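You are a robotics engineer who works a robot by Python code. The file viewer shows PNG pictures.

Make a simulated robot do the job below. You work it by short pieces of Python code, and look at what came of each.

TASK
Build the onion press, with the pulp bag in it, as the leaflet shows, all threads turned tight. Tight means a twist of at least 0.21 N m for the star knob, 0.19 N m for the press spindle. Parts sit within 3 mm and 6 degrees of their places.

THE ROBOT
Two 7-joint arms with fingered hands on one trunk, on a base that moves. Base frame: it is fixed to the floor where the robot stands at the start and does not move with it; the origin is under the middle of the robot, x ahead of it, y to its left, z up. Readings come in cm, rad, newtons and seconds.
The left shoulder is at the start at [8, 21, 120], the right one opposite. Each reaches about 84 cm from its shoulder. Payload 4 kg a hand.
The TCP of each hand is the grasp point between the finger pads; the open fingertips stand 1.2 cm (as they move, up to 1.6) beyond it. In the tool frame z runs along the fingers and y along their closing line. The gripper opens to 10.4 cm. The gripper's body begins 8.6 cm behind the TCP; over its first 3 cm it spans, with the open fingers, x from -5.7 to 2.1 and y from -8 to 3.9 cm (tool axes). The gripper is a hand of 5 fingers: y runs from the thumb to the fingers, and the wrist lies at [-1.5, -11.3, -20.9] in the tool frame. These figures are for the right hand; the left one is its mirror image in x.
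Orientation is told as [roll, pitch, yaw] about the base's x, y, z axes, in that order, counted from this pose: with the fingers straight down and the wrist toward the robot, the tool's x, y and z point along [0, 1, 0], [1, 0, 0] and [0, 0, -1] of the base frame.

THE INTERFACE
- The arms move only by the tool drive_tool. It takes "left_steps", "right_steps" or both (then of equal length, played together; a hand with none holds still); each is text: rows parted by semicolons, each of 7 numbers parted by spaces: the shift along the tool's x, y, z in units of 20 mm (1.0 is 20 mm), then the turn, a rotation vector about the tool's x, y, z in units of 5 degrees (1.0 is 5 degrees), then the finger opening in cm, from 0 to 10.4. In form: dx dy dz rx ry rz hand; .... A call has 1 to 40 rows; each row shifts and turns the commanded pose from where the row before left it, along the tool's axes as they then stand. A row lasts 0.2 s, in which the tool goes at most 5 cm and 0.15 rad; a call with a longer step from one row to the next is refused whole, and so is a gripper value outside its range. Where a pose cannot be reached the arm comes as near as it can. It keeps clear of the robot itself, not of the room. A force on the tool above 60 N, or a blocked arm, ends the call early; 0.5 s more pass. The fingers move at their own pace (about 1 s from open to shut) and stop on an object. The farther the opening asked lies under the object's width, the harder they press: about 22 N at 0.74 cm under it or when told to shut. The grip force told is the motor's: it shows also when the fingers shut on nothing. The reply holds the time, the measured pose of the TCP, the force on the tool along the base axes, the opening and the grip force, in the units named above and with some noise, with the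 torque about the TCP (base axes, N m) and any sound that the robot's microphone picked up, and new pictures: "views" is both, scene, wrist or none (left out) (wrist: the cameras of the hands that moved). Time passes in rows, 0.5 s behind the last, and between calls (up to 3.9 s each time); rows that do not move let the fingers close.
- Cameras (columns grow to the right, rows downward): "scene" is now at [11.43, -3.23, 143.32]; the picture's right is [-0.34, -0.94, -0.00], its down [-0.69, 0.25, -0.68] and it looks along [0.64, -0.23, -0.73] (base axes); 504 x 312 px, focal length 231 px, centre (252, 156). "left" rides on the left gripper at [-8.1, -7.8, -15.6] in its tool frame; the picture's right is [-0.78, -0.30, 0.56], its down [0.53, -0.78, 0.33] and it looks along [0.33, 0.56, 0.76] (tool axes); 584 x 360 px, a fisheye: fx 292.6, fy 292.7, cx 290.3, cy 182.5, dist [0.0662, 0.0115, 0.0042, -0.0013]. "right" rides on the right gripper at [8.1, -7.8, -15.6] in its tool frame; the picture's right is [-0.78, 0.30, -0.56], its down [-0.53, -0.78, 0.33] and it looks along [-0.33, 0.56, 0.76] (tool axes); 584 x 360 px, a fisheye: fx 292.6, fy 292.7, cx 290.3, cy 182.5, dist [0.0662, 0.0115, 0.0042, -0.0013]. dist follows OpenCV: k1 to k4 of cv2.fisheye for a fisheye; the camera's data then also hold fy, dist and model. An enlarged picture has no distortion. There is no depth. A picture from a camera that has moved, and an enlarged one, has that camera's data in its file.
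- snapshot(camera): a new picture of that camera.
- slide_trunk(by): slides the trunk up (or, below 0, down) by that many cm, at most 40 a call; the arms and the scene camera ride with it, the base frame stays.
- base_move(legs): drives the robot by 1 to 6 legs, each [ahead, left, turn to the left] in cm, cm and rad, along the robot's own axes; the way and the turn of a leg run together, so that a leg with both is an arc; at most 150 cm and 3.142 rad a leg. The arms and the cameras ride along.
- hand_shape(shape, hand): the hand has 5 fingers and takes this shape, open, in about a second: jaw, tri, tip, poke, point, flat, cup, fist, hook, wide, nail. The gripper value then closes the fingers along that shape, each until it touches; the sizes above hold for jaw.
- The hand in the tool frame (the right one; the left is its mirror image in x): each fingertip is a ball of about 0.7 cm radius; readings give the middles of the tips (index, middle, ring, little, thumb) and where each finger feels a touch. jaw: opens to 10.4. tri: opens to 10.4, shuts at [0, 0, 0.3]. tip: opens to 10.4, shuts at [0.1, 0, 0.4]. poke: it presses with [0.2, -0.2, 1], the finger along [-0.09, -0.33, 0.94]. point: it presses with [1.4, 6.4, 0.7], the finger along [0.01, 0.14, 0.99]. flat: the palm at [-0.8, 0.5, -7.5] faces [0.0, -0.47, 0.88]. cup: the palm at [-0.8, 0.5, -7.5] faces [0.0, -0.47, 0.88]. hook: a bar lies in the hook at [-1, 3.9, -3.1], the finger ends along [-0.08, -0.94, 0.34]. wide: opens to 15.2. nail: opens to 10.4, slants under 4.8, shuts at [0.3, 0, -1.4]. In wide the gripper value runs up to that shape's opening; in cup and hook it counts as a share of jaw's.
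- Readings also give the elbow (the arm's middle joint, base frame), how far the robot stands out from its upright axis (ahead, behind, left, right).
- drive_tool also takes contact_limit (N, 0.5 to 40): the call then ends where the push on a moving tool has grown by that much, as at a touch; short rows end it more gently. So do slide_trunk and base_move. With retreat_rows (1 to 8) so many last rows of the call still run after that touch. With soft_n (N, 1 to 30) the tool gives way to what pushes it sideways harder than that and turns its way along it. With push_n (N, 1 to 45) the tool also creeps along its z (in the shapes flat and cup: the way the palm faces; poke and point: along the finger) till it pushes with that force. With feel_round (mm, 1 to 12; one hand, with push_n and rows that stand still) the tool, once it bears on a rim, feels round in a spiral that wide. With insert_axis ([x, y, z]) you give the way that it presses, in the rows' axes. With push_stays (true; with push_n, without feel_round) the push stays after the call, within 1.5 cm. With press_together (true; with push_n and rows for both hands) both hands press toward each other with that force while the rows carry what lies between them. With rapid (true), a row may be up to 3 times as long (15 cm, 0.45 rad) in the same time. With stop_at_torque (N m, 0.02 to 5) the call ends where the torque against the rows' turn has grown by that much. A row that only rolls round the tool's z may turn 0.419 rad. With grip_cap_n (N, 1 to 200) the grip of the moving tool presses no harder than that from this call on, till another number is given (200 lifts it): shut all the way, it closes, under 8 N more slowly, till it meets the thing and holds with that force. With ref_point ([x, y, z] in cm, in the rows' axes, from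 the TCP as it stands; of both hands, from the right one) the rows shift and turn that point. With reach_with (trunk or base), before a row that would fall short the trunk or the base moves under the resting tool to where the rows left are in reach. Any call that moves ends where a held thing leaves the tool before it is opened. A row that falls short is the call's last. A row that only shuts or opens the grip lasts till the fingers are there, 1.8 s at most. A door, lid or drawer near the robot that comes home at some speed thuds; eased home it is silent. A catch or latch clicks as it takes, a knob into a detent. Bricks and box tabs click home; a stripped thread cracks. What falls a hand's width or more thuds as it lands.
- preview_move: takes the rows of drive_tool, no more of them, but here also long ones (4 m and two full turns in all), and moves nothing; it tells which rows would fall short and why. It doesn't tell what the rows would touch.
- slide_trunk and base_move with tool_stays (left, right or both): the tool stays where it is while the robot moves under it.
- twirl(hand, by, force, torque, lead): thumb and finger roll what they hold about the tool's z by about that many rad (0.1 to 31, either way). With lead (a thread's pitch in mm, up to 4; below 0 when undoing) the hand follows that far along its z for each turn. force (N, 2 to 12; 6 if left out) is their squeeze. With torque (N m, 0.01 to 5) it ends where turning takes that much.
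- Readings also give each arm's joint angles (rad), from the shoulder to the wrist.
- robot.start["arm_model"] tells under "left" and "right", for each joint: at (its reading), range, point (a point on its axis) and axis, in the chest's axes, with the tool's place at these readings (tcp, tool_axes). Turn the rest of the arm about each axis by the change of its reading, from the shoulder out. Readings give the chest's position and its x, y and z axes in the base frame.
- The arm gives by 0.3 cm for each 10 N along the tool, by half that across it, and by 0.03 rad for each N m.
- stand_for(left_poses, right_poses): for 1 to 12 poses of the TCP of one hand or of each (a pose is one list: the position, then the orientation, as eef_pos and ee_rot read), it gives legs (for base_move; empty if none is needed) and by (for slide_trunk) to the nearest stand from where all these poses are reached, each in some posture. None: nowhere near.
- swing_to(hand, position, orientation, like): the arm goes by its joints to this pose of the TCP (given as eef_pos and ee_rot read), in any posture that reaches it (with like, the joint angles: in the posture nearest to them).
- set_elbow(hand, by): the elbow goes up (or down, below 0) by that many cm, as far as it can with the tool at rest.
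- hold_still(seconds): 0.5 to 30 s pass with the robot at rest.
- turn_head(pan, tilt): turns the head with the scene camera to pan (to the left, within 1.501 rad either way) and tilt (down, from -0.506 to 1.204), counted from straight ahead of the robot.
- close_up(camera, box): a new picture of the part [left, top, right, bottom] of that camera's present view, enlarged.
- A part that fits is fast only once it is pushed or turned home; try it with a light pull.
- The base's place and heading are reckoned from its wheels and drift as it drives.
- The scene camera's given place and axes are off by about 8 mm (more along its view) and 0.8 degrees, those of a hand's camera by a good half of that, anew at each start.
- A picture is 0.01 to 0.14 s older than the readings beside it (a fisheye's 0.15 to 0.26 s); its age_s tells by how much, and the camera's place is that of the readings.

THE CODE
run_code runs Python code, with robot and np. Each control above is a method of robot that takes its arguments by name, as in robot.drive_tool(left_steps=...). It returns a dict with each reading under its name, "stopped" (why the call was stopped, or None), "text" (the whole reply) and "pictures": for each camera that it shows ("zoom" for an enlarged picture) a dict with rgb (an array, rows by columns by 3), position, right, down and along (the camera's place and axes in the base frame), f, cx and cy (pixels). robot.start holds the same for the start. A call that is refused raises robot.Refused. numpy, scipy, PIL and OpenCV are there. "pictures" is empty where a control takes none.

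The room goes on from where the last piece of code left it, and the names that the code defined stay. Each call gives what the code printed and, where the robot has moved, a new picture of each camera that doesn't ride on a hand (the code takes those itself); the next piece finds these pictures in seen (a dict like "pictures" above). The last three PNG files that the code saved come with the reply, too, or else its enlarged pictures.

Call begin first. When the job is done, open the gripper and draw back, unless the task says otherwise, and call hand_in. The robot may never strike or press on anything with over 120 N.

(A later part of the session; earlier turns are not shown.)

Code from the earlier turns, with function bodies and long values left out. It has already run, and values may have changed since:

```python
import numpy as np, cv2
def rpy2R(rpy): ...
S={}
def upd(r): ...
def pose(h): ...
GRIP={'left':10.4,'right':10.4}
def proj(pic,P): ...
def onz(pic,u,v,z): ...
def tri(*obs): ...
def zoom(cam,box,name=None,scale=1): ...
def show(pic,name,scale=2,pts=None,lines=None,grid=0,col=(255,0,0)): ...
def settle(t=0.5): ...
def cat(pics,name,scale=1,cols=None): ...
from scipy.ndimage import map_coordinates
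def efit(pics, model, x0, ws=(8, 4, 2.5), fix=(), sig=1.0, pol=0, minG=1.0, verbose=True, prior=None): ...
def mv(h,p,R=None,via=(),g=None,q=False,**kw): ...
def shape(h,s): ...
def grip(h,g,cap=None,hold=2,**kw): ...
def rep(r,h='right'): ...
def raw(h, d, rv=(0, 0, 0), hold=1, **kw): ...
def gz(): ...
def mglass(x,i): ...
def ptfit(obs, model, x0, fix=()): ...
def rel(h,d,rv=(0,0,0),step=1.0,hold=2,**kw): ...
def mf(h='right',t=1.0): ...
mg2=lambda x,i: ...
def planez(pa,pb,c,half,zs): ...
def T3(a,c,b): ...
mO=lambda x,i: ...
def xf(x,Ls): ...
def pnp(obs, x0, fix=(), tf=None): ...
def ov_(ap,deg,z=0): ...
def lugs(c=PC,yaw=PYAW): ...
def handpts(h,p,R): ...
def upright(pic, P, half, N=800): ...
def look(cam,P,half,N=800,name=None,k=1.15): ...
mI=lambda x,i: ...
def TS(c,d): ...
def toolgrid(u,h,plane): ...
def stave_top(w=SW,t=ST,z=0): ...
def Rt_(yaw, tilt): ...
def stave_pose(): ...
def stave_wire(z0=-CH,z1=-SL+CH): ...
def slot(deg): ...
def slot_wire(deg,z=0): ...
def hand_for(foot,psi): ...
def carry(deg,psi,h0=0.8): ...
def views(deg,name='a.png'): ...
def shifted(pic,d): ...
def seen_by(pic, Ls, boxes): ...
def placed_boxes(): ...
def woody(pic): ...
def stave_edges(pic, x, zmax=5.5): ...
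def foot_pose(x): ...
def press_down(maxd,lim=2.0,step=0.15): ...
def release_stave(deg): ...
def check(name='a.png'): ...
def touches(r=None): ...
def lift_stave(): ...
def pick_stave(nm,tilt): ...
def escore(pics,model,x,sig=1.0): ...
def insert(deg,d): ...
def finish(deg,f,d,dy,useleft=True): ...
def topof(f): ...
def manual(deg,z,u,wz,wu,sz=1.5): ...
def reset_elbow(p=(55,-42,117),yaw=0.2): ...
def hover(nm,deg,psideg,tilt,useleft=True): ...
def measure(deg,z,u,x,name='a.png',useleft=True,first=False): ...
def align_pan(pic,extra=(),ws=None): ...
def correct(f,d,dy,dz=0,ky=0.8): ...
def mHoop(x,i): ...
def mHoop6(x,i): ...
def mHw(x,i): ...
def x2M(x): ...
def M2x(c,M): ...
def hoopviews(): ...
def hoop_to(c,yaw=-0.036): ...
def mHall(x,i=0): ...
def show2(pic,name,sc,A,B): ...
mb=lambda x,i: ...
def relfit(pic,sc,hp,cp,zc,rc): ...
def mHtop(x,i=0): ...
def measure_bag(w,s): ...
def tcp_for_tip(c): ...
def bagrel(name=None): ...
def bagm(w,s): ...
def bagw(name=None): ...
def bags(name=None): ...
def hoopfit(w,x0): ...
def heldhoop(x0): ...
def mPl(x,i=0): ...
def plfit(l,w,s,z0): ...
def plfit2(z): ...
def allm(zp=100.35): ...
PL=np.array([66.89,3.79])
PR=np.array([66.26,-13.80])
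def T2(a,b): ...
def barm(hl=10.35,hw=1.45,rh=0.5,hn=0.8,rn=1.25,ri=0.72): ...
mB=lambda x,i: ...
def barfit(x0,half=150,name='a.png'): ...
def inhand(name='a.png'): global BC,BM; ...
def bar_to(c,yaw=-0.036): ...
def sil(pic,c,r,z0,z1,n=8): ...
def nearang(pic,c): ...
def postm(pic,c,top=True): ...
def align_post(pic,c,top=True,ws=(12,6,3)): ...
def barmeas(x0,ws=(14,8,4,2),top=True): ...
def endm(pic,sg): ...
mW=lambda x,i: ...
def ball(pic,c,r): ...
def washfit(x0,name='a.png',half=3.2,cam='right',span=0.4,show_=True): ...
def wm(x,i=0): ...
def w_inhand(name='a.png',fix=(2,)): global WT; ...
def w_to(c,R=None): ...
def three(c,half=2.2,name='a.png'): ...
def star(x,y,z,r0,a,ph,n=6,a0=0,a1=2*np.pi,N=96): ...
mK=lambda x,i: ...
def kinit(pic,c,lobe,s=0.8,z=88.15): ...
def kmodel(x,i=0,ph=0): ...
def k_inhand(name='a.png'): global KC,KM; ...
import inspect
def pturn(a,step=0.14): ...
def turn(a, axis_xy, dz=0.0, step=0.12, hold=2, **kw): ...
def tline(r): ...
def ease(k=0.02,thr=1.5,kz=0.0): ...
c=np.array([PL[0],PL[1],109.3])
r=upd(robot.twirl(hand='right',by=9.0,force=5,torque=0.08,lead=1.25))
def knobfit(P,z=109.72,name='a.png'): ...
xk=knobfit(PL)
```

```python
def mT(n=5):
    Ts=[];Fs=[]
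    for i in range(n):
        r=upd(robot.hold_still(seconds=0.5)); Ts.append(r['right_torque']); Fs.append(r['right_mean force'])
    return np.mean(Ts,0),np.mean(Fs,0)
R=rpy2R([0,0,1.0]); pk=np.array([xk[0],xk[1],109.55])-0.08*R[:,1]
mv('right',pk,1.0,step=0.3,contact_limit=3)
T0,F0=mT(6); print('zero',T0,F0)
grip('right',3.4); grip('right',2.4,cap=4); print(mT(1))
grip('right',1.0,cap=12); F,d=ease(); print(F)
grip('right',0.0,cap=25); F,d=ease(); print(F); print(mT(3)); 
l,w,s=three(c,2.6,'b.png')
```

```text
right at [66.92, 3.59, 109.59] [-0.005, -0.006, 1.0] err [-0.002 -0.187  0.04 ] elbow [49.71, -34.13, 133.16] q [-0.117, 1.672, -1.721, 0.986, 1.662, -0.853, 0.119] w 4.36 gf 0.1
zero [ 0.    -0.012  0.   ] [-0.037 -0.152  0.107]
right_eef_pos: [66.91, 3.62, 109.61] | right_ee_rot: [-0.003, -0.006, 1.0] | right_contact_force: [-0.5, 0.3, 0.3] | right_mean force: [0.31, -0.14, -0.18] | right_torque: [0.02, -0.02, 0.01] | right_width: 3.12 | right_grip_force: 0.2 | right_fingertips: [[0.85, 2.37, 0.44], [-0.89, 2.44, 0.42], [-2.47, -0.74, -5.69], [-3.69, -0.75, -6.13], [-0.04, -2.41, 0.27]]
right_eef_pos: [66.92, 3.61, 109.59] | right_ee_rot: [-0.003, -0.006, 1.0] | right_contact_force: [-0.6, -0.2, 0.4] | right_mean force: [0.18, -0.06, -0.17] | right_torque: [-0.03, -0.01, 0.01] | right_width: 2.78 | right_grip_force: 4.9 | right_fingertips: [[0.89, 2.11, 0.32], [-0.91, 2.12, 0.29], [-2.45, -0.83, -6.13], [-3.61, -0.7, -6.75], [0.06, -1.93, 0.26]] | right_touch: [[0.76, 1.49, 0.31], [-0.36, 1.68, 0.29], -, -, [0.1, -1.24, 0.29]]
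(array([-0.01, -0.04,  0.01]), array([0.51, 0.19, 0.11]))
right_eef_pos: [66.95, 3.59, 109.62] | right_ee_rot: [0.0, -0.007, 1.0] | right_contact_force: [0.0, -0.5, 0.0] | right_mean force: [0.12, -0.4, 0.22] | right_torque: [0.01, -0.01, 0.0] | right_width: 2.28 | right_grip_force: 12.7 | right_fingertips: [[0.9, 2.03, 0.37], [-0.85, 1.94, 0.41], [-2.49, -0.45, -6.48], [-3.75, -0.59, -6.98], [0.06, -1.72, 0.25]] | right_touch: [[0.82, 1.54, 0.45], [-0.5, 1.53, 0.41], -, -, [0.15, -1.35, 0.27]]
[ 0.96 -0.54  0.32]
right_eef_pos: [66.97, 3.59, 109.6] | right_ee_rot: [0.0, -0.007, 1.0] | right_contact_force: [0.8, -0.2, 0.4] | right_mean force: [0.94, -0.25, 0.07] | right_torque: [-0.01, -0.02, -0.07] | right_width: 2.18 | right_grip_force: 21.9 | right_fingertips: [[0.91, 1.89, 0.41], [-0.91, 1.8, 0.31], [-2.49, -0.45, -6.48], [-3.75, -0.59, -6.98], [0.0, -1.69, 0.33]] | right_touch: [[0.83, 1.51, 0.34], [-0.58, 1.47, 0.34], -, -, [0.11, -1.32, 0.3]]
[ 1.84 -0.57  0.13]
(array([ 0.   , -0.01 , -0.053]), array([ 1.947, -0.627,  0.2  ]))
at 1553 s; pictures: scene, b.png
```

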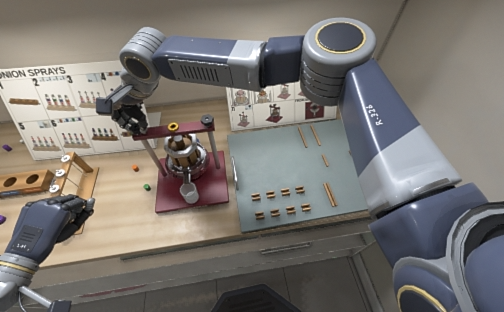

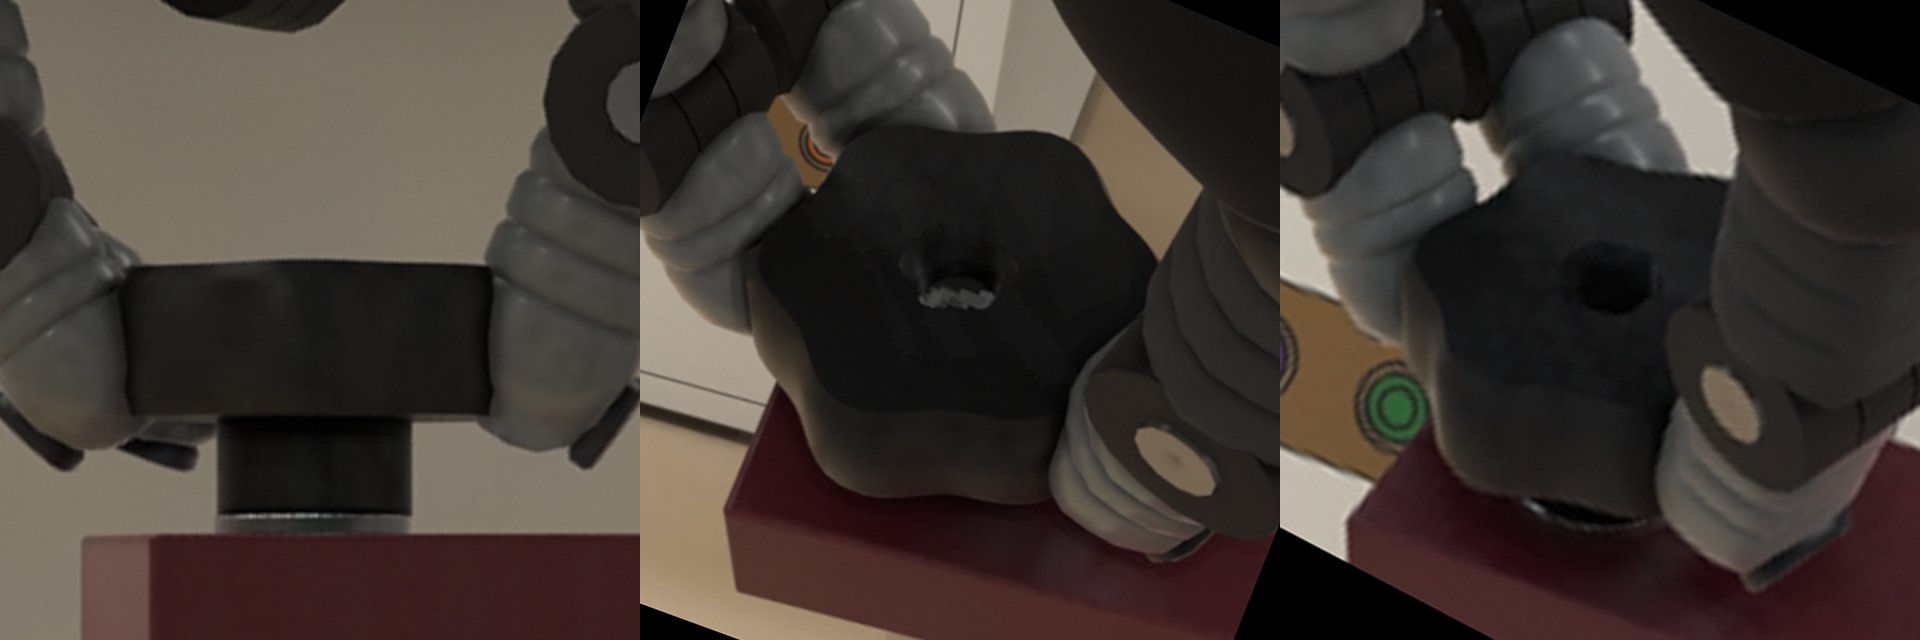

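```python
p,R=pose('right'); AX=(p+R@np.array([0.05,0.13,0]))[:2]
def tighten(target,AX,n=10,da=0.07,dz=0.0):
    for k in range(n):
        r=turn(da,AX,dz=dz,step=0.035,hold=1,stop_at_torque=0.25); T_,F_=mT(2)
        print(k,'yaw',S['right_ee_rot'][2],'pos',S['right_eef_pos'],'T',T_,'F',F_,'w',S['right_width'],'gf',S['right_grip_force'],r['stopped'],[l for l in r['text'].split('\n') if 'sound' in l])
        if T_[2]>target or r['stopped']: break
        if np.linalg.norm(F_[:2])>2.0:
            d=np.array([F_[0],F_[1],0])*0.015; raw('right',d,hold=0); AX=AX+d[:2]
    return AX
AX=tighten(0.27,AX,8)
print(mT(5)); rep(S)
l,w,s=three(c,2.6,'b.png')
```

```text
0 yaw 0.933 pos [66.91, 3.62, 109.61] T [-0.005 -0.005  0.11 ] F [ 0.26 -0.37  0.07] w 2.13 gf 22.0 None []
1 yaw 0.864 pos [66.84, 3.58, 109.59] T [ 0.04 -0.02  0.21] F [-0.12  -0.355  1.82 ] w 2.12 gf 21.5 None []
2 yaw 0.796 pos [66.88, 3.81, 109.62] T [0.   0.02 0.2 ] F [-0.41 -2.5   0.09] w 2.02 gf 21.6 None []
3 yaw 0.726 pos [66.87, 3.8, 109.6] T [ 0.005 -0.01   0.2  ] F [-0.685 -2.8    1.7  ] w 2.02 gf 22.2 None []
4 yaw 0.657 pos [66.85, 3.8, 109.6] T [0.015 0.015 0.225] F [-0.325 -2.86   2.18 ] w 1.98 gf 21.6 None []
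5 yaw 0.591 pos [66.83, 3.77, 109.62] T [0.025 0.    0.235] F [-0.17  -0.27   0.475] w 2.0 gf 22.0 None []
6 yaw 0.517 pos [66.84, 3.78, 109.6] T [0.02  0.    0.275] F [-2.47  -0.405  1.75 ] w 2.02 gf 22.3 None []
(array([ 0.002, -0.006,  0.252]), array([-2.642, -0.232,  1.722]))
right_eef_pos: [66.84, 3.78, 109.6] | right_ee_rot: [0.003, -0.003, 0.517] | right_contact_force: [-1.4, -0.3, 1.6] | right_mean force: [-2.77, -0.27, 1.82] | right_torque: [0.0, 0.01, 0.26] | right_width: 2.02 | right_grip_force: 22.2 | right_fingertips: [[0.78, 1.83, 0.41], [-0.9, 1.74, 0.33], [-2.49, -0.45, -6.48], [-3.75, -0.59, -6.98], [0.04, -1.82, 0.31]] | right_touch: [[0.67, 1.52, 0.34], [-0.62, 1.3, 0.33], -, -, [0.14, -1.26, 0.35]]
at 1569 s; pictures: scene, b.png
```

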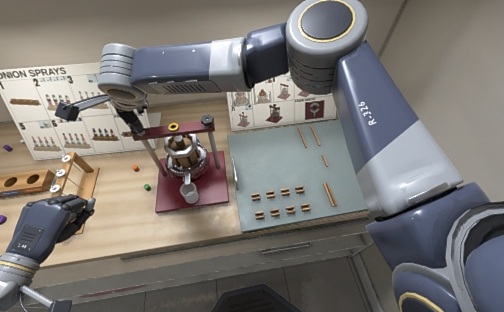

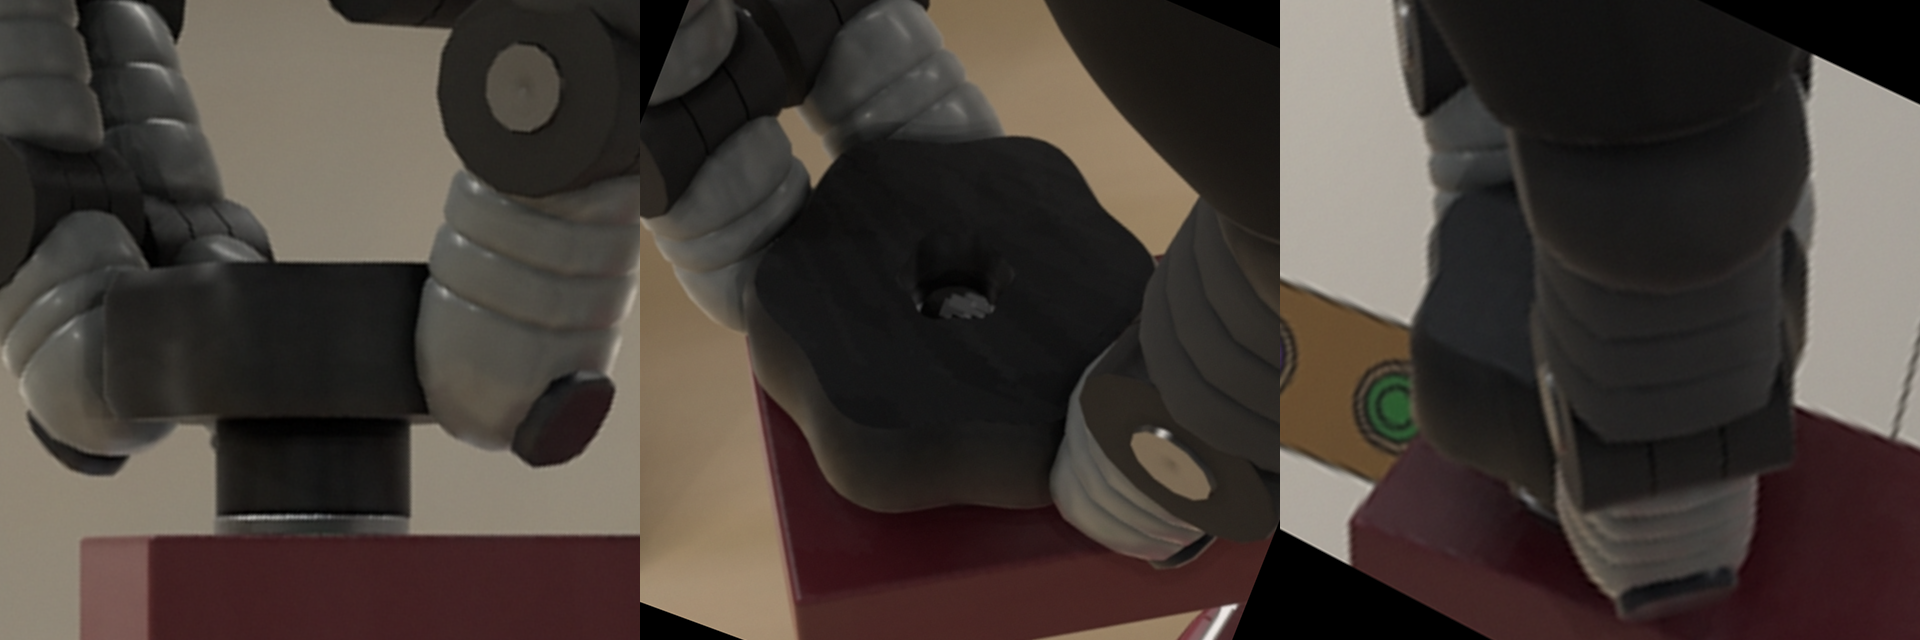

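```python
F,d=ease(0.015); AX=AX+d[:2]
AX=tighten(0.305,AX,5)
print(mT(6)); rep(S)
l,w,s=three(c,2.6,'b.png')
```

```text
0 yaw 0.45 pos [66.83, 3.77, 109.6] T [ 0.005 -0.02   0.265] F [ 0.09  -0.22   1.805] w 1.97 gf 21.9 None []
1 yaw 0.379 pos [66.83, 3.82, 109.6] T [-0.035  0.04   0.31 ] F [-2.615 -1.005  2.02 ] w 2.0 gf 22.2 None []
(array([-0.012,  0.032,  0.277]), array([-2.628, -0.472,  1.998]))
right_eef_pos: [66.84, 3.82, 109.61] | right_ee_rot: [-0.002, -0.009, 0.379] | right_contact_force: [-2.9, -0.2, 2.7] | right_mean force: [-2.83, -0.43, 2.22] | right_torque: [0.03, 0.03, 0.26] | right_width: 1.95 | right_grip_force: 21.7 | right_fingertips: [[0.87, 1.75, 0.42], [-0.9, 1.74, 0.33], [-2.49, -0.45, -6.48], [-3.75, -0.59, -6.98], [-0.11, -1.82, 0.23]] | right_touch: [[0.66, 1.43, 0.44], [-0.62, 1.26, 0.32], -, -, [0.06, -1.36, 0.35]]
at 1576 s; pictures: scene, b.png
```

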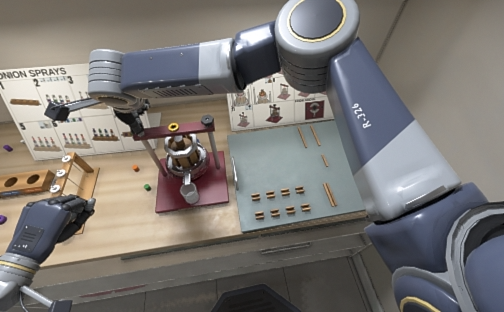

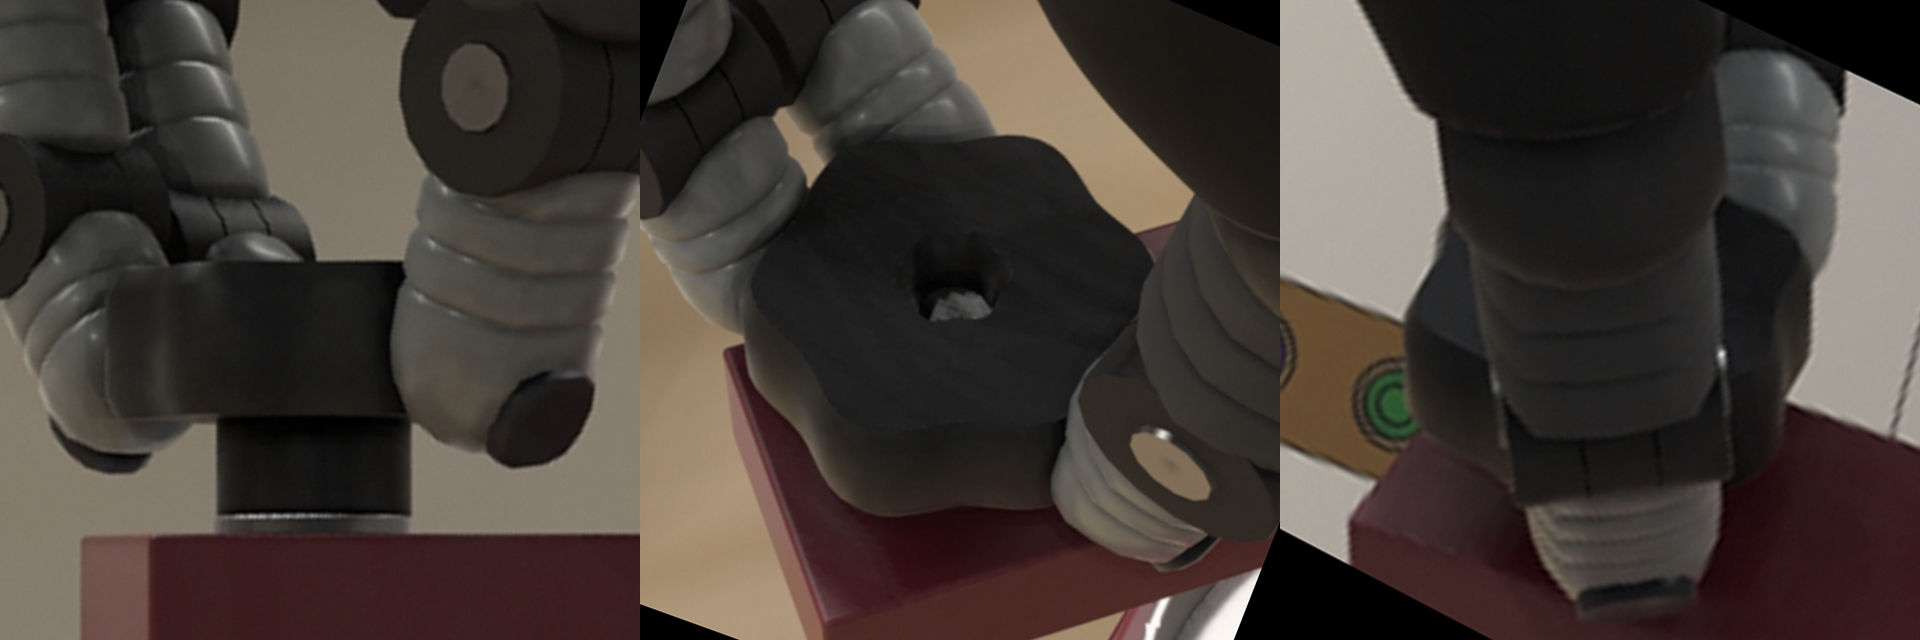

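```python
F,d=ease(0.015); AX=AX+d[:2]
AX=tighten(0.5,AX,1,da=0.1)
print('final',mT(6))
r=turn(-0.06,AX,step=0.03); print(mT(2))
grip('right',4.8,cap=200)
xk2=knobfit(PL); print('turned',(xk[5]-xk2[5])%(np.pi/3))
mv('right',[PL[0],PL[1],114.0],0.6,step=1.0)
mv('right',[PR[0],PR[1],113.0],0.9,step=2.0)
mv('right',[PR[0],PR[1]-0.05,111.5],0.9,step=1.0); settle()
xr=knobfit(PR,name='b.png')
```

```text
0 yaw 0.277 pos [66.87, 3.58, 109.58] T [0.015 0.02  0.29 ] F [-2.59 -0.46  1.83] w 1.95 gf 22.4 None []
final (array([0.005, 0.022, 0.318]), array([-0.593, -0.8  ,  2.122]))
(array([0.015, 0.   , 0.22 ]), array([ 0.51 , -1.315,  2.38 ]))
right_eef_pos: [66.84, 3.59, 109.56] | right_ee_rot: [-0.001, 0.002, 0.326] | right_contact_force: [-0.6, -0.7, 0.2] | right_mean force: [0.37, -0.22, 0.61] | right_torque: [0.0, -0.02, 0.0] | right_width: 4.72 | right_grip_force: 0.0 | right_fingertips: [[0.9, 3.08, 0.41], [-0.93, 3.17, 0.36], [-2.52, -0.77, -5.62], [-3.68, -0.85, -6.21], [0.06, -3.15, 0.28]]
(np.float32(5.938315), array([ 66.972,   3.709, 109.72 ,   1.5  ,   0.105,   0.123]))
turned 0.5824468245375529
right at [67.0, 3.74, 113.9] [0.002, 0.003, 0.601] err [ 0.11 -0.05 -0.1 ] elbow [48.47, -32.22, 137.87] q [-0.187, 1.817, -1.806, 1.035, 1.494, -0.979, 0.721] w 4.72 gf 0.0
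right at [66.27, -13.76, 112.97] [-0.004, 0.002, 0.902] err [ 0.01  0.04 -0.03] elbow [45.85, -49.7, 135.66] q [0.428, 1.77, -1.648, 1.447, 1.689, -0.88, 0.138] w 4.72 gf 0.0
right at [66.19, -14.02, 111.63] [0.001, 0.0, 0.896] err [-0.07 -0.17  0.13] elbow [45.58, -50.1, 135.6] q [0.435, 1.752, -1.677, 1.456, 1.676, -0.845, 0.145] w 4.72 gf 0.1
(np.float32(5.417099), array([ 66.443, -13.732, 109.72 ,   1.5  ,   0.105,   0.65 ]))
at 1595 s; pictures: scene, a.png, b.png
```

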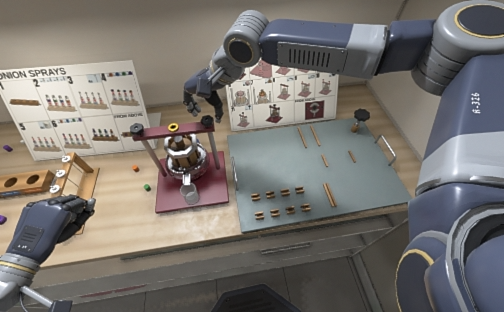

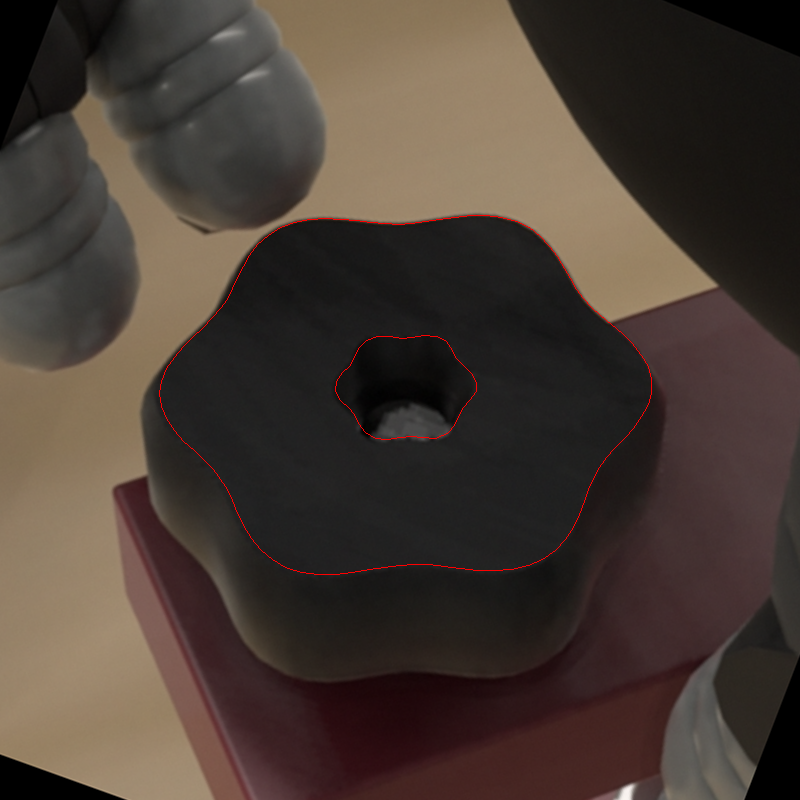

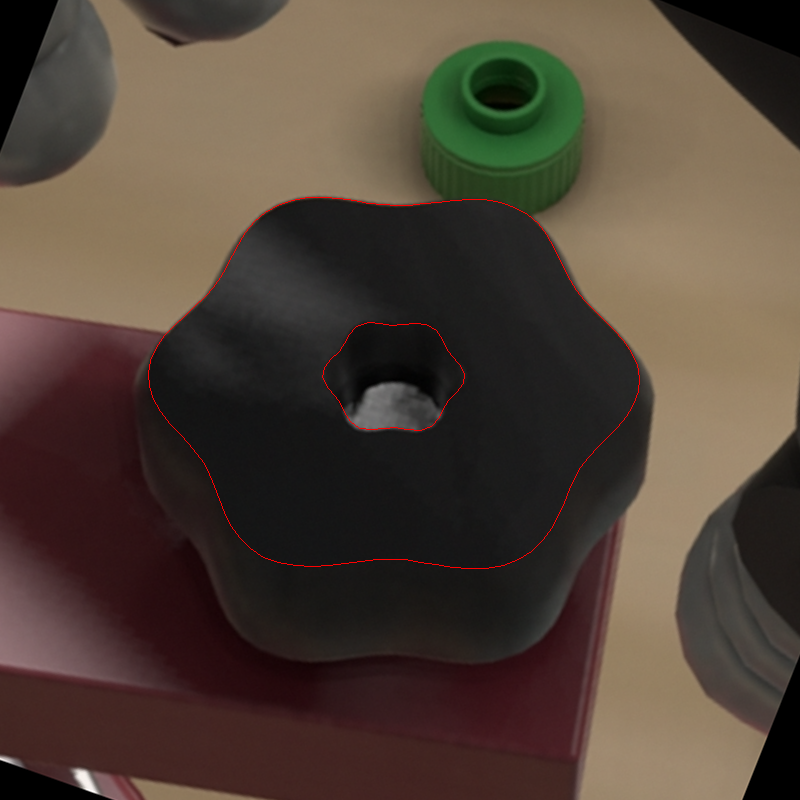

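```python
R=rpy2R([0,0,0.95]); pk=np.array([PR[0]+0.05,PR[1]+0.03,109.55])-0.12*R[:,1]
mv('right',pk,0.95,step=0.4,contact_limit=3)
T0,F0=mT(4); print('zero',T0,F0)
grip('right',3.4); grip('right',2.4,cap=4); print(mT(1))
grip('right',1.0,cap=12); F,d=ease(); print(F)
grip('right',0.0,cap=25); F,d=ease(); print(F); print(mT(2))
p,R=pose('right'); AX=(p+R@np.array([0.03,0.1,0]))[:2]
AX=tighten(0.27,AX,10)
print(mT(5)); rep(S)
c=np.array([PR[0],PR[1],109.3]); l,w,s=three(c,2.6,'b.png')
```

```text
right at [66.29, -13.77, 109.58] [-0.001, 0.002, 0.949] err [0.05  0.098 0.03 ] elbow [46.0, -50.05, 133.86] q [0.428, 1.693, -1.686, 1.436, 1.669, -0.829, 0.061] w 4.72 gf 0.0
zero [-0.005 -0.02  -0.007] [-0.177  0.01   0.005]
right_eef_pos: [66.29, -13.76, 109.58] | right_ee_rot: [-0.001, 0.002, 0.949] | right_contact_force: [-0.2, 0.0, -0.5] | right_mean force: [-0.07, 0.01, 0.25] | right_torque: [-0.02, 0.01, -0.02] | right_width: 3.09 | right_grip_force: 0.0 | right_fingertips: [[0.9, 2.3, 0.45], [-0.93, 2.42, 0.36], [-2.54, -0.66, -5.5], [-3.75, -0.84, -6.11], [0.0, -2.5, 0.33]]
right_eef_pos: [66.3, -13.77, 109.62] | right_ee_rot: [-0.001, 0.002, 0.949] | right_contact_force: [0.2, -0.3, 0.6] | right_mean force: [-0.04, -0.32, 0.08] | right_torque: [0.0, -0.02, 0.0] | right_width: 2.39 | right_grip_force: 2.8 | right_fingertips: [[0.92, 1.9, 0.38], [-0.82, 2.01, 0.41], [-2.47, -0.62, -6.2], [-3.6, -0.67, -6.78], [0.0, -2.01, 0.37]] | right_touch: [[0.63, 1.39, 0.47], [-0.52, 1.66, 0.41], -, -, [0.21, -1.41, 0.32]]
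(array([0.03, 0.01, 0.  ]), array([ 0.13, -0.09,  0.41]))
right_eef_pos: [66.31, -13.81, 109.56] | right_ee_rot: [-0.003, 0.002, 0.947] | right_contact_force: [1.3, -1.3, -0.2] | right_mean force: [0.3, -0.82, 0.41] | right_torque: [-0.03, -0.01, 0.02] | right_width: 2.39 | right_grip_force: 12.1 | right_fingertips: [[0.91, 1.92, 0.44], [-0.87, 1.93, 0.3], [-2.42, -0.67, -6.4], [-3.53, -0.52, -6.93], [0.0, -1.93, 0.34]] | right_touch: [[0.78, 1.42, 0.44], [-0.48, 1.51, 0.29], -, -, [0.07, -1.44, 0.36]]
[ 0.22 -1.1   0.21]
right_eef_pos: [66.19, -13.91, 109.4] | right_ee_rot: [-0.001, 0.001, 0.949] | right_contact_force: [-0.6, -1.6, 0.0] | right_mean force: [0.4, -1.35, -0.15] | right_torque: [0.03, 0.0, 0.0] | right_width: 2.16 | right_grip_force: 21.9 | right_fingertips: [[0.91, 1.92, 0.44], [-0.94, 1.73, 0.24], [-2.57, -0.52, -6.51], [-3.61, -0.64, -7.04], [0.0, -1.84, 0.35]] | right_touch: [[0.79, 1.55, 0.36], [-0.6, 1.45, 0.3], -, -, [0.06, -1.32, 0.22]]
[-0.38 -2.    0.  ]
(array([-0.005, -0.005,  0.015]), array([-0.24 , -1.85 ,  0.025]))
0 yaw 0.886 pos [66.15, -13.89, 109.4] T [ 0.03  -0.03   0.095] F [-1.295 -0.95   0.185] w 2.1 gf 21.9 None []
1 yaw 0.815 pos [66.15, -13.88, 109.43] T [ 0.01  -0.005  0.175] F [-1.595 -0.45   0.06 ] w 1.96 gf 22.3 None []
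2 yaw 0.749 pos [66.19, -13.91, 109.42] T [ 0.02 -0.01  0.25] F [-2.96  -1.265  0.53 ] w 1.97 gf 21.8 None []
3 yaw 0.677 pos [66.16, -13.91, 109.41] T [0.03  0.005 0.255] F [-0.545 -1.295  1.88 ] w 1.97 gf 21.9 None []
4 yaw 0.611 pos [66.28, -14.04, 109.45] T [ 0.015 -0.03   0.28 ] F [-0.545 -1.09   2.135] w 2.03 gf 21.8 None []
(array([ 0.014, -0.01 ,  0.28 ]), array([-0.53 , -2.018,  1.334]))
right_eef_pos: [66.27, -14.02, 109.45] | right_ee_rot: [-0.002, -0.005, 0.611] | right_contact_force: [-1.5, -2.0, 2.6] | right_mean force: [-0.65, -1.89, 1.33] | right_torque: [-0.01, 0.02, 0.28] | right_width: 2.04 | right_grip_force: 21.4 | right_fingertips: [[0.79, 1.93, 0.42], [-0.99, 1.71, 0.38], [-2.57, -0.52, -6.51], [-3.61, -0.64, -7.04], [0.11, -1.85, 0.37]] | right_touch: [[0.69, 1.56, 0.45], [-0.63, 1.32, 0.38], -, -, [0.25, -1.29, 0.35]]
at 1618 s; pictures: scene, b.png
```

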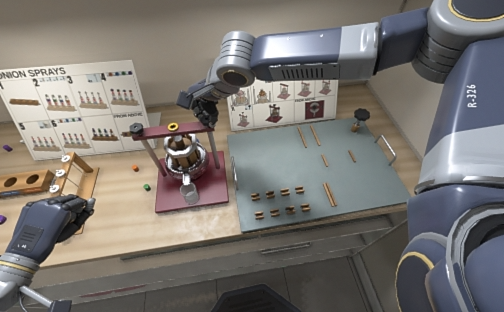

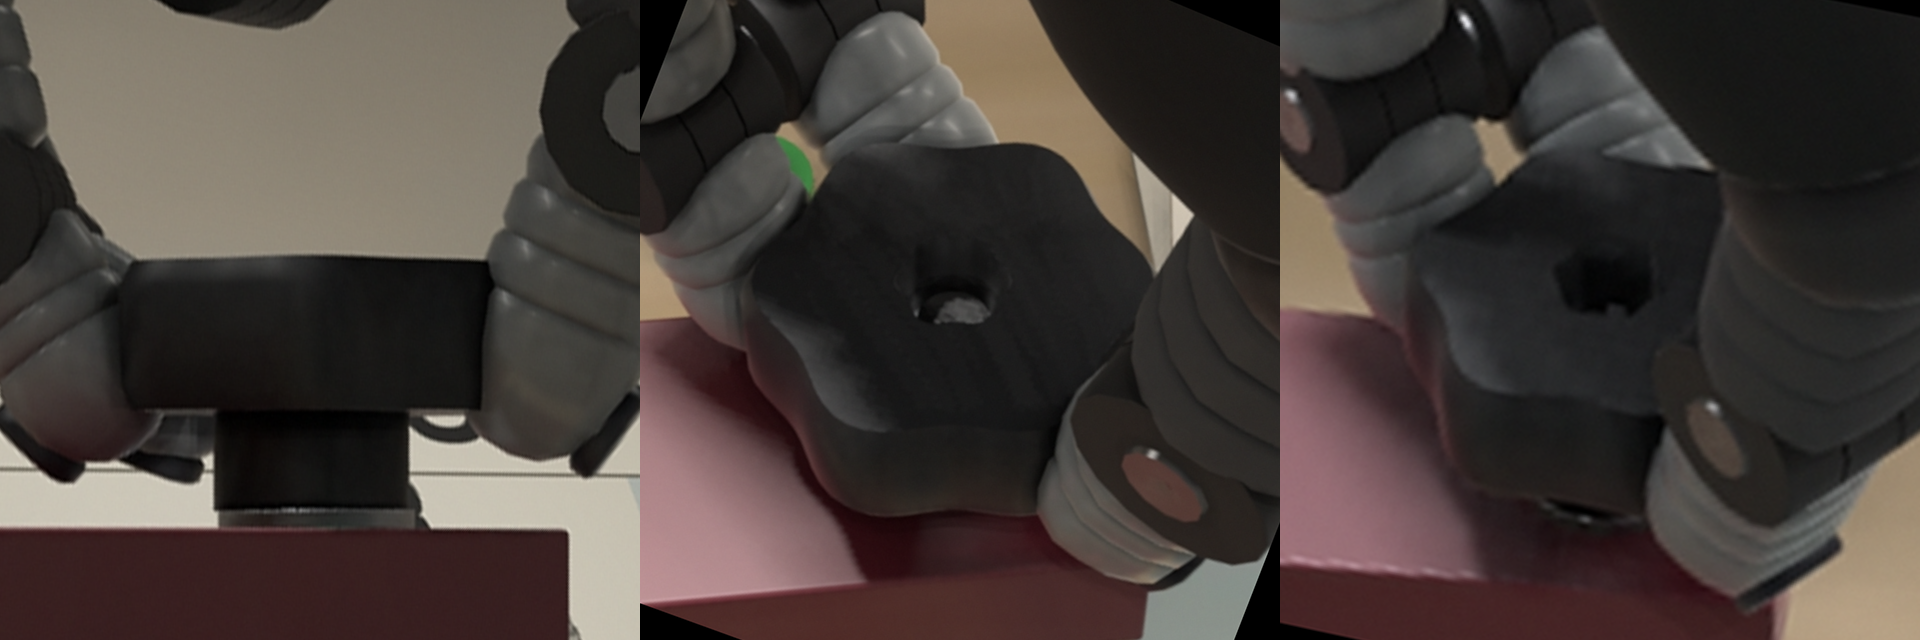

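```python
AX=tighten(0.5,AX,2,da=0.08)
print('final',mT(6))
r=turn(-0.08,AX,step=0.03); print(mT(2))
grip('right',4.8,cap=200)
xr2=knobfit(PR); print('turned',(xr[5]-xr2[5])%(np.pi/3))
mv('right',[PR[0],PR[1],114.5],0.4,step=1.0)
mv('right',[66,-36,112],0.3,step=3.0)
shape('right','tri'); grip('right',8.0)
mv('right',[68,-58,108],0.2,step=3.0)
z=zoom('scene',[330,90,400,150],'b.png',2)
```

```text
0 yaw 0.53 pos [66.24, -14.0, 109.44] T [ 0.035 -0.04   0.265] F [-0.525 -1.135  1.78 ] w 2.04 gf 22.0 None []
1 yaw 0.45 pos [66.19, -13.95, 109.47] T [ 0.02  -0.015  0.31 ] F [-2.12   1.44   1.825] w 2.04 gf 22.0 None []
final (array([ 0.03 , -0.023,  0.283]), array([-0.697, -0.81 ,  1.847]))
(array([0.005, 0.03 , 0.11 ]), array([ 0.255, -2.67 ,  1.61 ]))
right_eef_pos: [66.22, -13.82, 109.43] | right_ee_rot: [-0.008, -0.004, 0.52] | right_contact_force: [0.3, 0.1, -0.2] | right_mean force: [0.33, -0.68, 0.53] | right_torque: [-0.01, 0.02, 0.04] | right_width: 4.85 | right_grip_force: 0.0 | right_fingertips: [[0.88, 3.11, 0.31], [-0.9, 3.09, 0.33], [-2.51, -0.69, -5.64], [-3.72, -0.78, -6.28], [0.04, -3.19, 0.26]]
(np.float32(6.814506), array([ 66.374, -13.704, 109.72 ,   1.5  ,   0.105,   0.266]))
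turned 0.38391468571255816
right at [66.26, -13.83, 114.48] [-0.004, -0.002, 0.399] err [ 0.   -0.03 -0.02] elbow [45.17, -47.6, 140.27] q [0.351, 1.92, -1.724, 1.548, 1.41, -0.991, 0.932] w 4.85 gf 0.1
right at [65.99, -35.88, 111.99] [-0.002, -0.001, 0.305] err [-0.01  0.12 -0.01] elbow [33.98, -62.0, 134.24] q [1.0, 1.716, -1.583, 1.724, 1.405, -0.955, 0.52] w 4.85 gf 0.0
right_eef_pos: [66.04, -35.91, 112.03] | right_ee_rot: [-0.007, 0.004, 0.302] | right_contact_force: [-0.3, 0.5, 0.2] | right_mean force: [-0.01, -0.22, 0.13] | right_torque: [0.02, 0.02, 0.01] | right_width: 7.97 | right_grip_force: 0.0 | right_fingertips: [[0.89, 4.64, 0.48], [-0.9, 4.6, 0.38], [-2.56, -0.7, -5.47], [-3.57, -0.78, -6.22], [-0.03, -4.8, 0.3]]
right at [67.87, -57.8, 107.99] [0.001, 0.0, 0.198] err [-0.13  0.2  -0.01] elbow [26.92, -64.97, 129.73] q [1.26, 1.55, -1.574, 1.314, 1.662, -0.923, -0.183] w 7.96 gf 0.0
at 1643 s; pictures: scene, a.png, b.png
```

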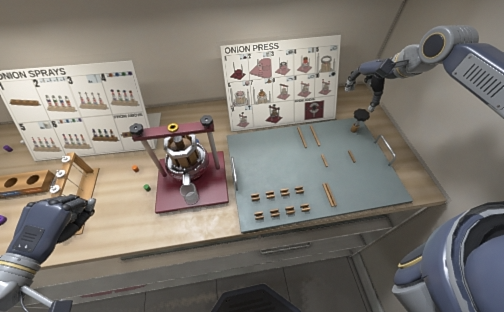

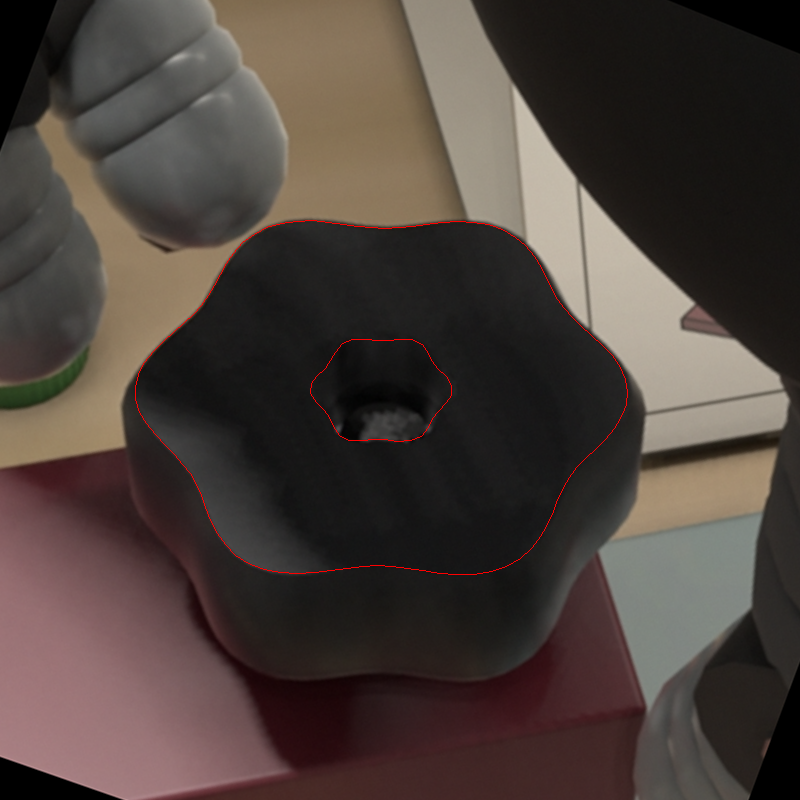

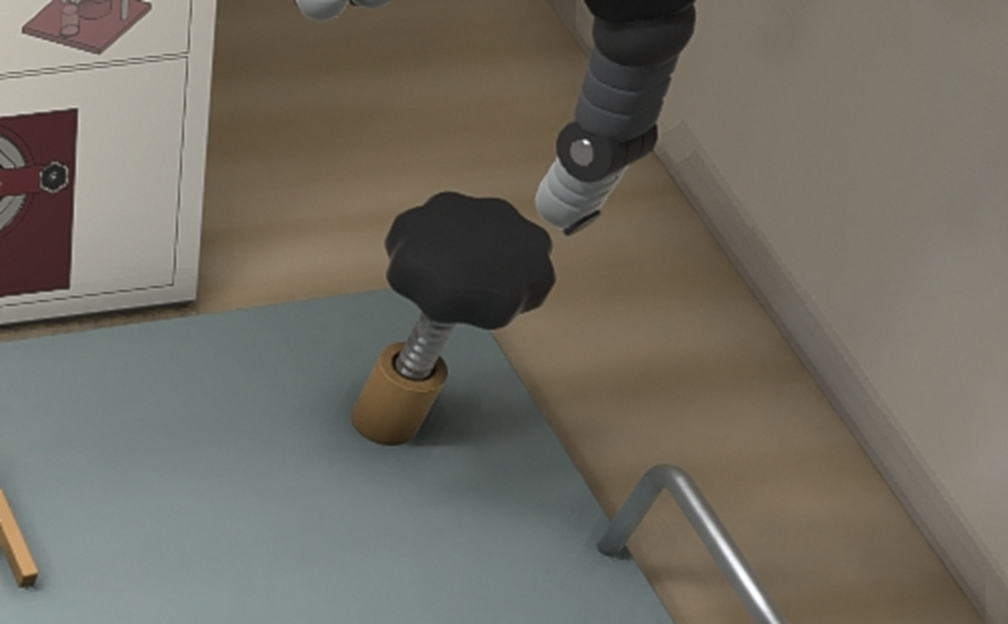

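```python
C=np.array([73,-66.5,92.0])
settle(); u1=look('right',C,6.0,N=900)
mv('right',[71,-62,102],-0.5,step=2.0); settle(); u2=look('right',C,6.0,N=900)
cat([u1,u2],'a.png'); us=look('scene',C,6.0,N=900,name='b.png')
print(u1['position'],u2['position'],us['position'])
```

```text
right at [71.01, -61.98, 102.12] [-0.004, 0.003, -0.501] err [0.01 0.02 0.12] elbow [31.47, -63.49, 129.27] q [1.11, 1.539, -1.78, 1.241, 1.126, -0.878, 0.852] w 7.96 gf 0.0
[ 58.135 -51.648 123.441] [ 67.694 -50.898 117.412] [ 22.758 -17.536 152.296]
at 1647 s; pictures: scene, a.png, b.png
```

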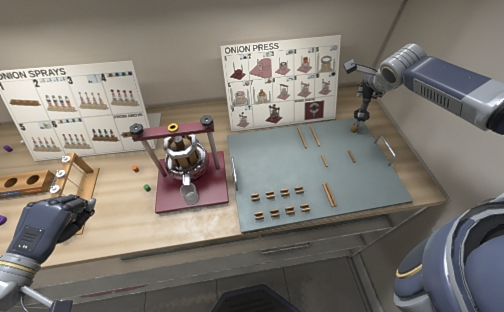

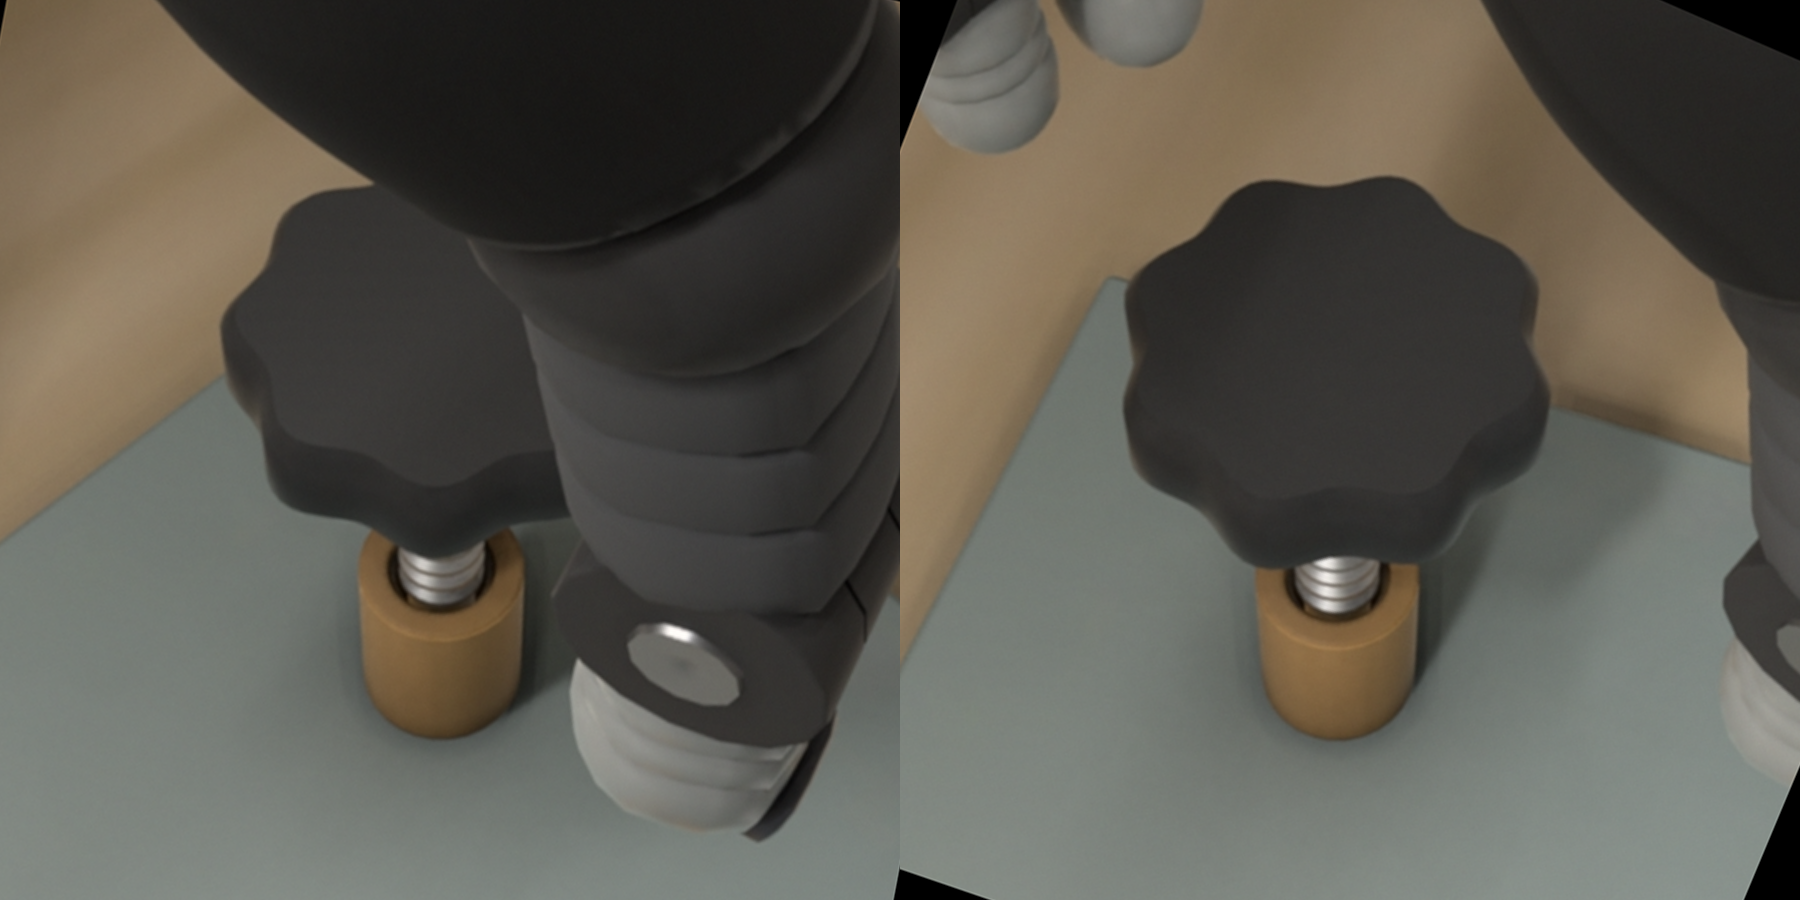

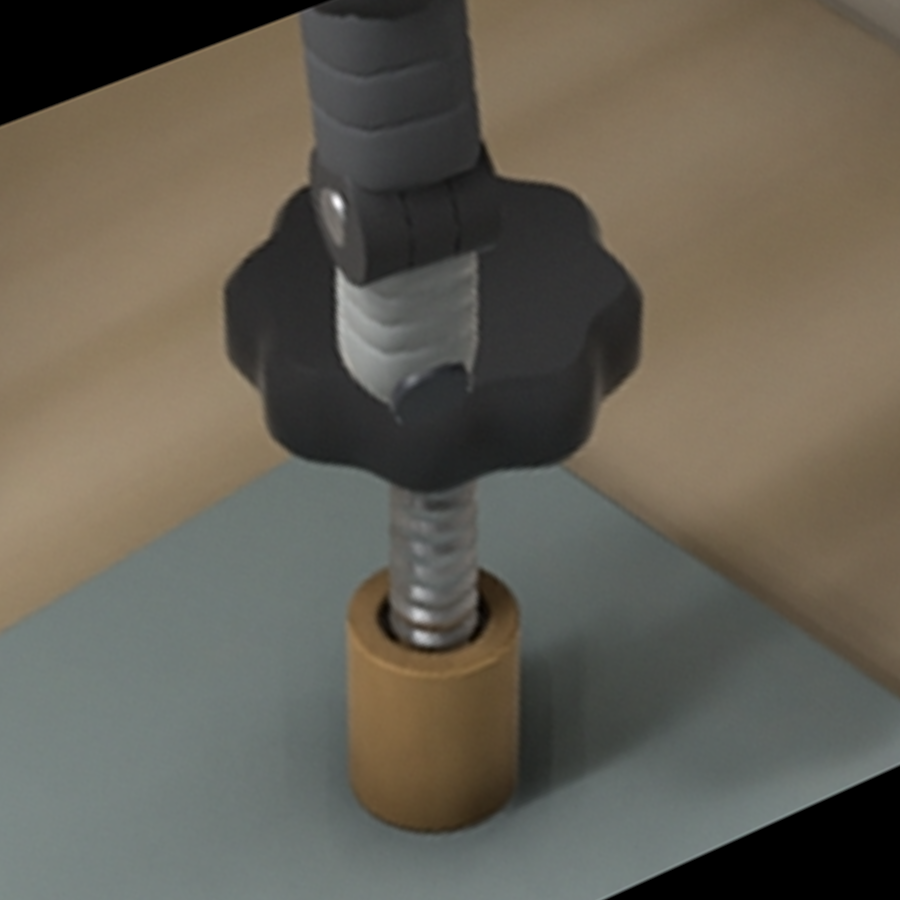

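```python
mS=lambda x,i:[star(x[0],x[1],x[2],x[3],x[4],x[5],n=8,N=128)]
best=None
def edge_score(u,L):
    g=cv2.GaussianBlur(u['rgb'].astype(np.float32).mean(2),(0,0),1.5); G=np.hypot(cv2.Sobel(g,cv2.CV_32F,1,0),cv2.Sobel(g,cv2.CV_32F,0,1))
    uv=proj(u,L); return np.mean(np.sqrt(map_coordinates(G,[uv[:,1]-.5,uv[:,0]-.5],order=1)))
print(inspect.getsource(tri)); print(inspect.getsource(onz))
# sleeve bottom front/centre and head's near top edge
print('sleeve bottom centre',onz(u1,[[442,675]],86.1),onz(u2,[[438,680]],86.1),onz(us,[[433,775]],86.1))
for z in (94,94.5,95,95.5): print(z,onz(u2,[[436,332]],z),onz(us,[[433,295]],z))
```

```text
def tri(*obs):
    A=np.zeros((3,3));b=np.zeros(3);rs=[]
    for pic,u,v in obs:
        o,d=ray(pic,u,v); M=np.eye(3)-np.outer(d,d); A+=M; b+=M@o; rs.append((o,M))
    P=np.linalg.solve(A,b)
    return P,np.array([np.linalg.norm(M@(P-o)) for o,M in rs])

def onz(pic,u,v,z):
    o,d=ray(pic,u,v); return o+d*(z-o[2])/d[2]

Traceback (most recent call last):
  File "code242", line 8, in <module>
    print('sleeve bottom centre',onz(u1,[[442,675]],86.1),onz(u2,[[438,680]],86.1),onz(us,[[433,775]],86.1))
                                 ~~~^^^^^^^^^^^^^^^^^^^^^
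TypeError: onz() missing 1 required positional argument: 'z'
at 1647 s; pictures: none, as the robot has not moved
```

```python
print('sleeve bottom centre',onz(u1,442,675,86.1),onz(u2,438,680,86.1),onz(us,433,775,86.1))
for z in (94,94.5,95,95.5): print(z,onz(u2,436,332,z),onz(us,433,295,z))
res=[]
for z in (94.3,94.8,95.3):
  c0=onz(u2,436,332,z)
  for ph in np.arange(0,np.pi/4,0.1):
    x=efit([u2],mS,[c0[0],c0[1],z,2.5,0.12,ph],ws=(14,8,4,3),fix=(2,),verbose=False); res.append((edge_score(u2,mS(x,0)[0]),x))
  b=max(res[-8:],key=lambda t:t[0]); print(b)
xs=b[1]; show(u2,'a.png',1,lines=mS(xs,0))
```

```text
sleeve bottom centre [ 72.996 -66.325  86.1  ] [ 73.046 -66.062  86.1  ] [ 73.124 -66.291  86.1  ]
94 [ 73.327 -66.907  94.   ] [ 73.744 -66.911  94.   ]
94.5 [ 73.206 -66.566  94.5  ] [ 73.307 -66.488  94.5  ]
95 [ 73.086 -66.224  95.   ] [ 72.87  -66.064  95.   ]
95.5 [ 72.966 -65.882  95.5  ] [ 72.433 -65.641  95.5  ]
(np.float32(5.463174), array([ 73.284, -66.729,  94.3  ,   2.475,   0.147,  -0.02 ]))
(np.float32(5.4628615), array([ 73.163, -66.387,  94.8  ,   2.422,   0.144,   0.765]))
(np.float32(5.4643655), array([ 73.043, -66.044,  95.3  ,   2.368,   0.141,  -0.02 ]))
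at 1647 s; pictures: a.png
```

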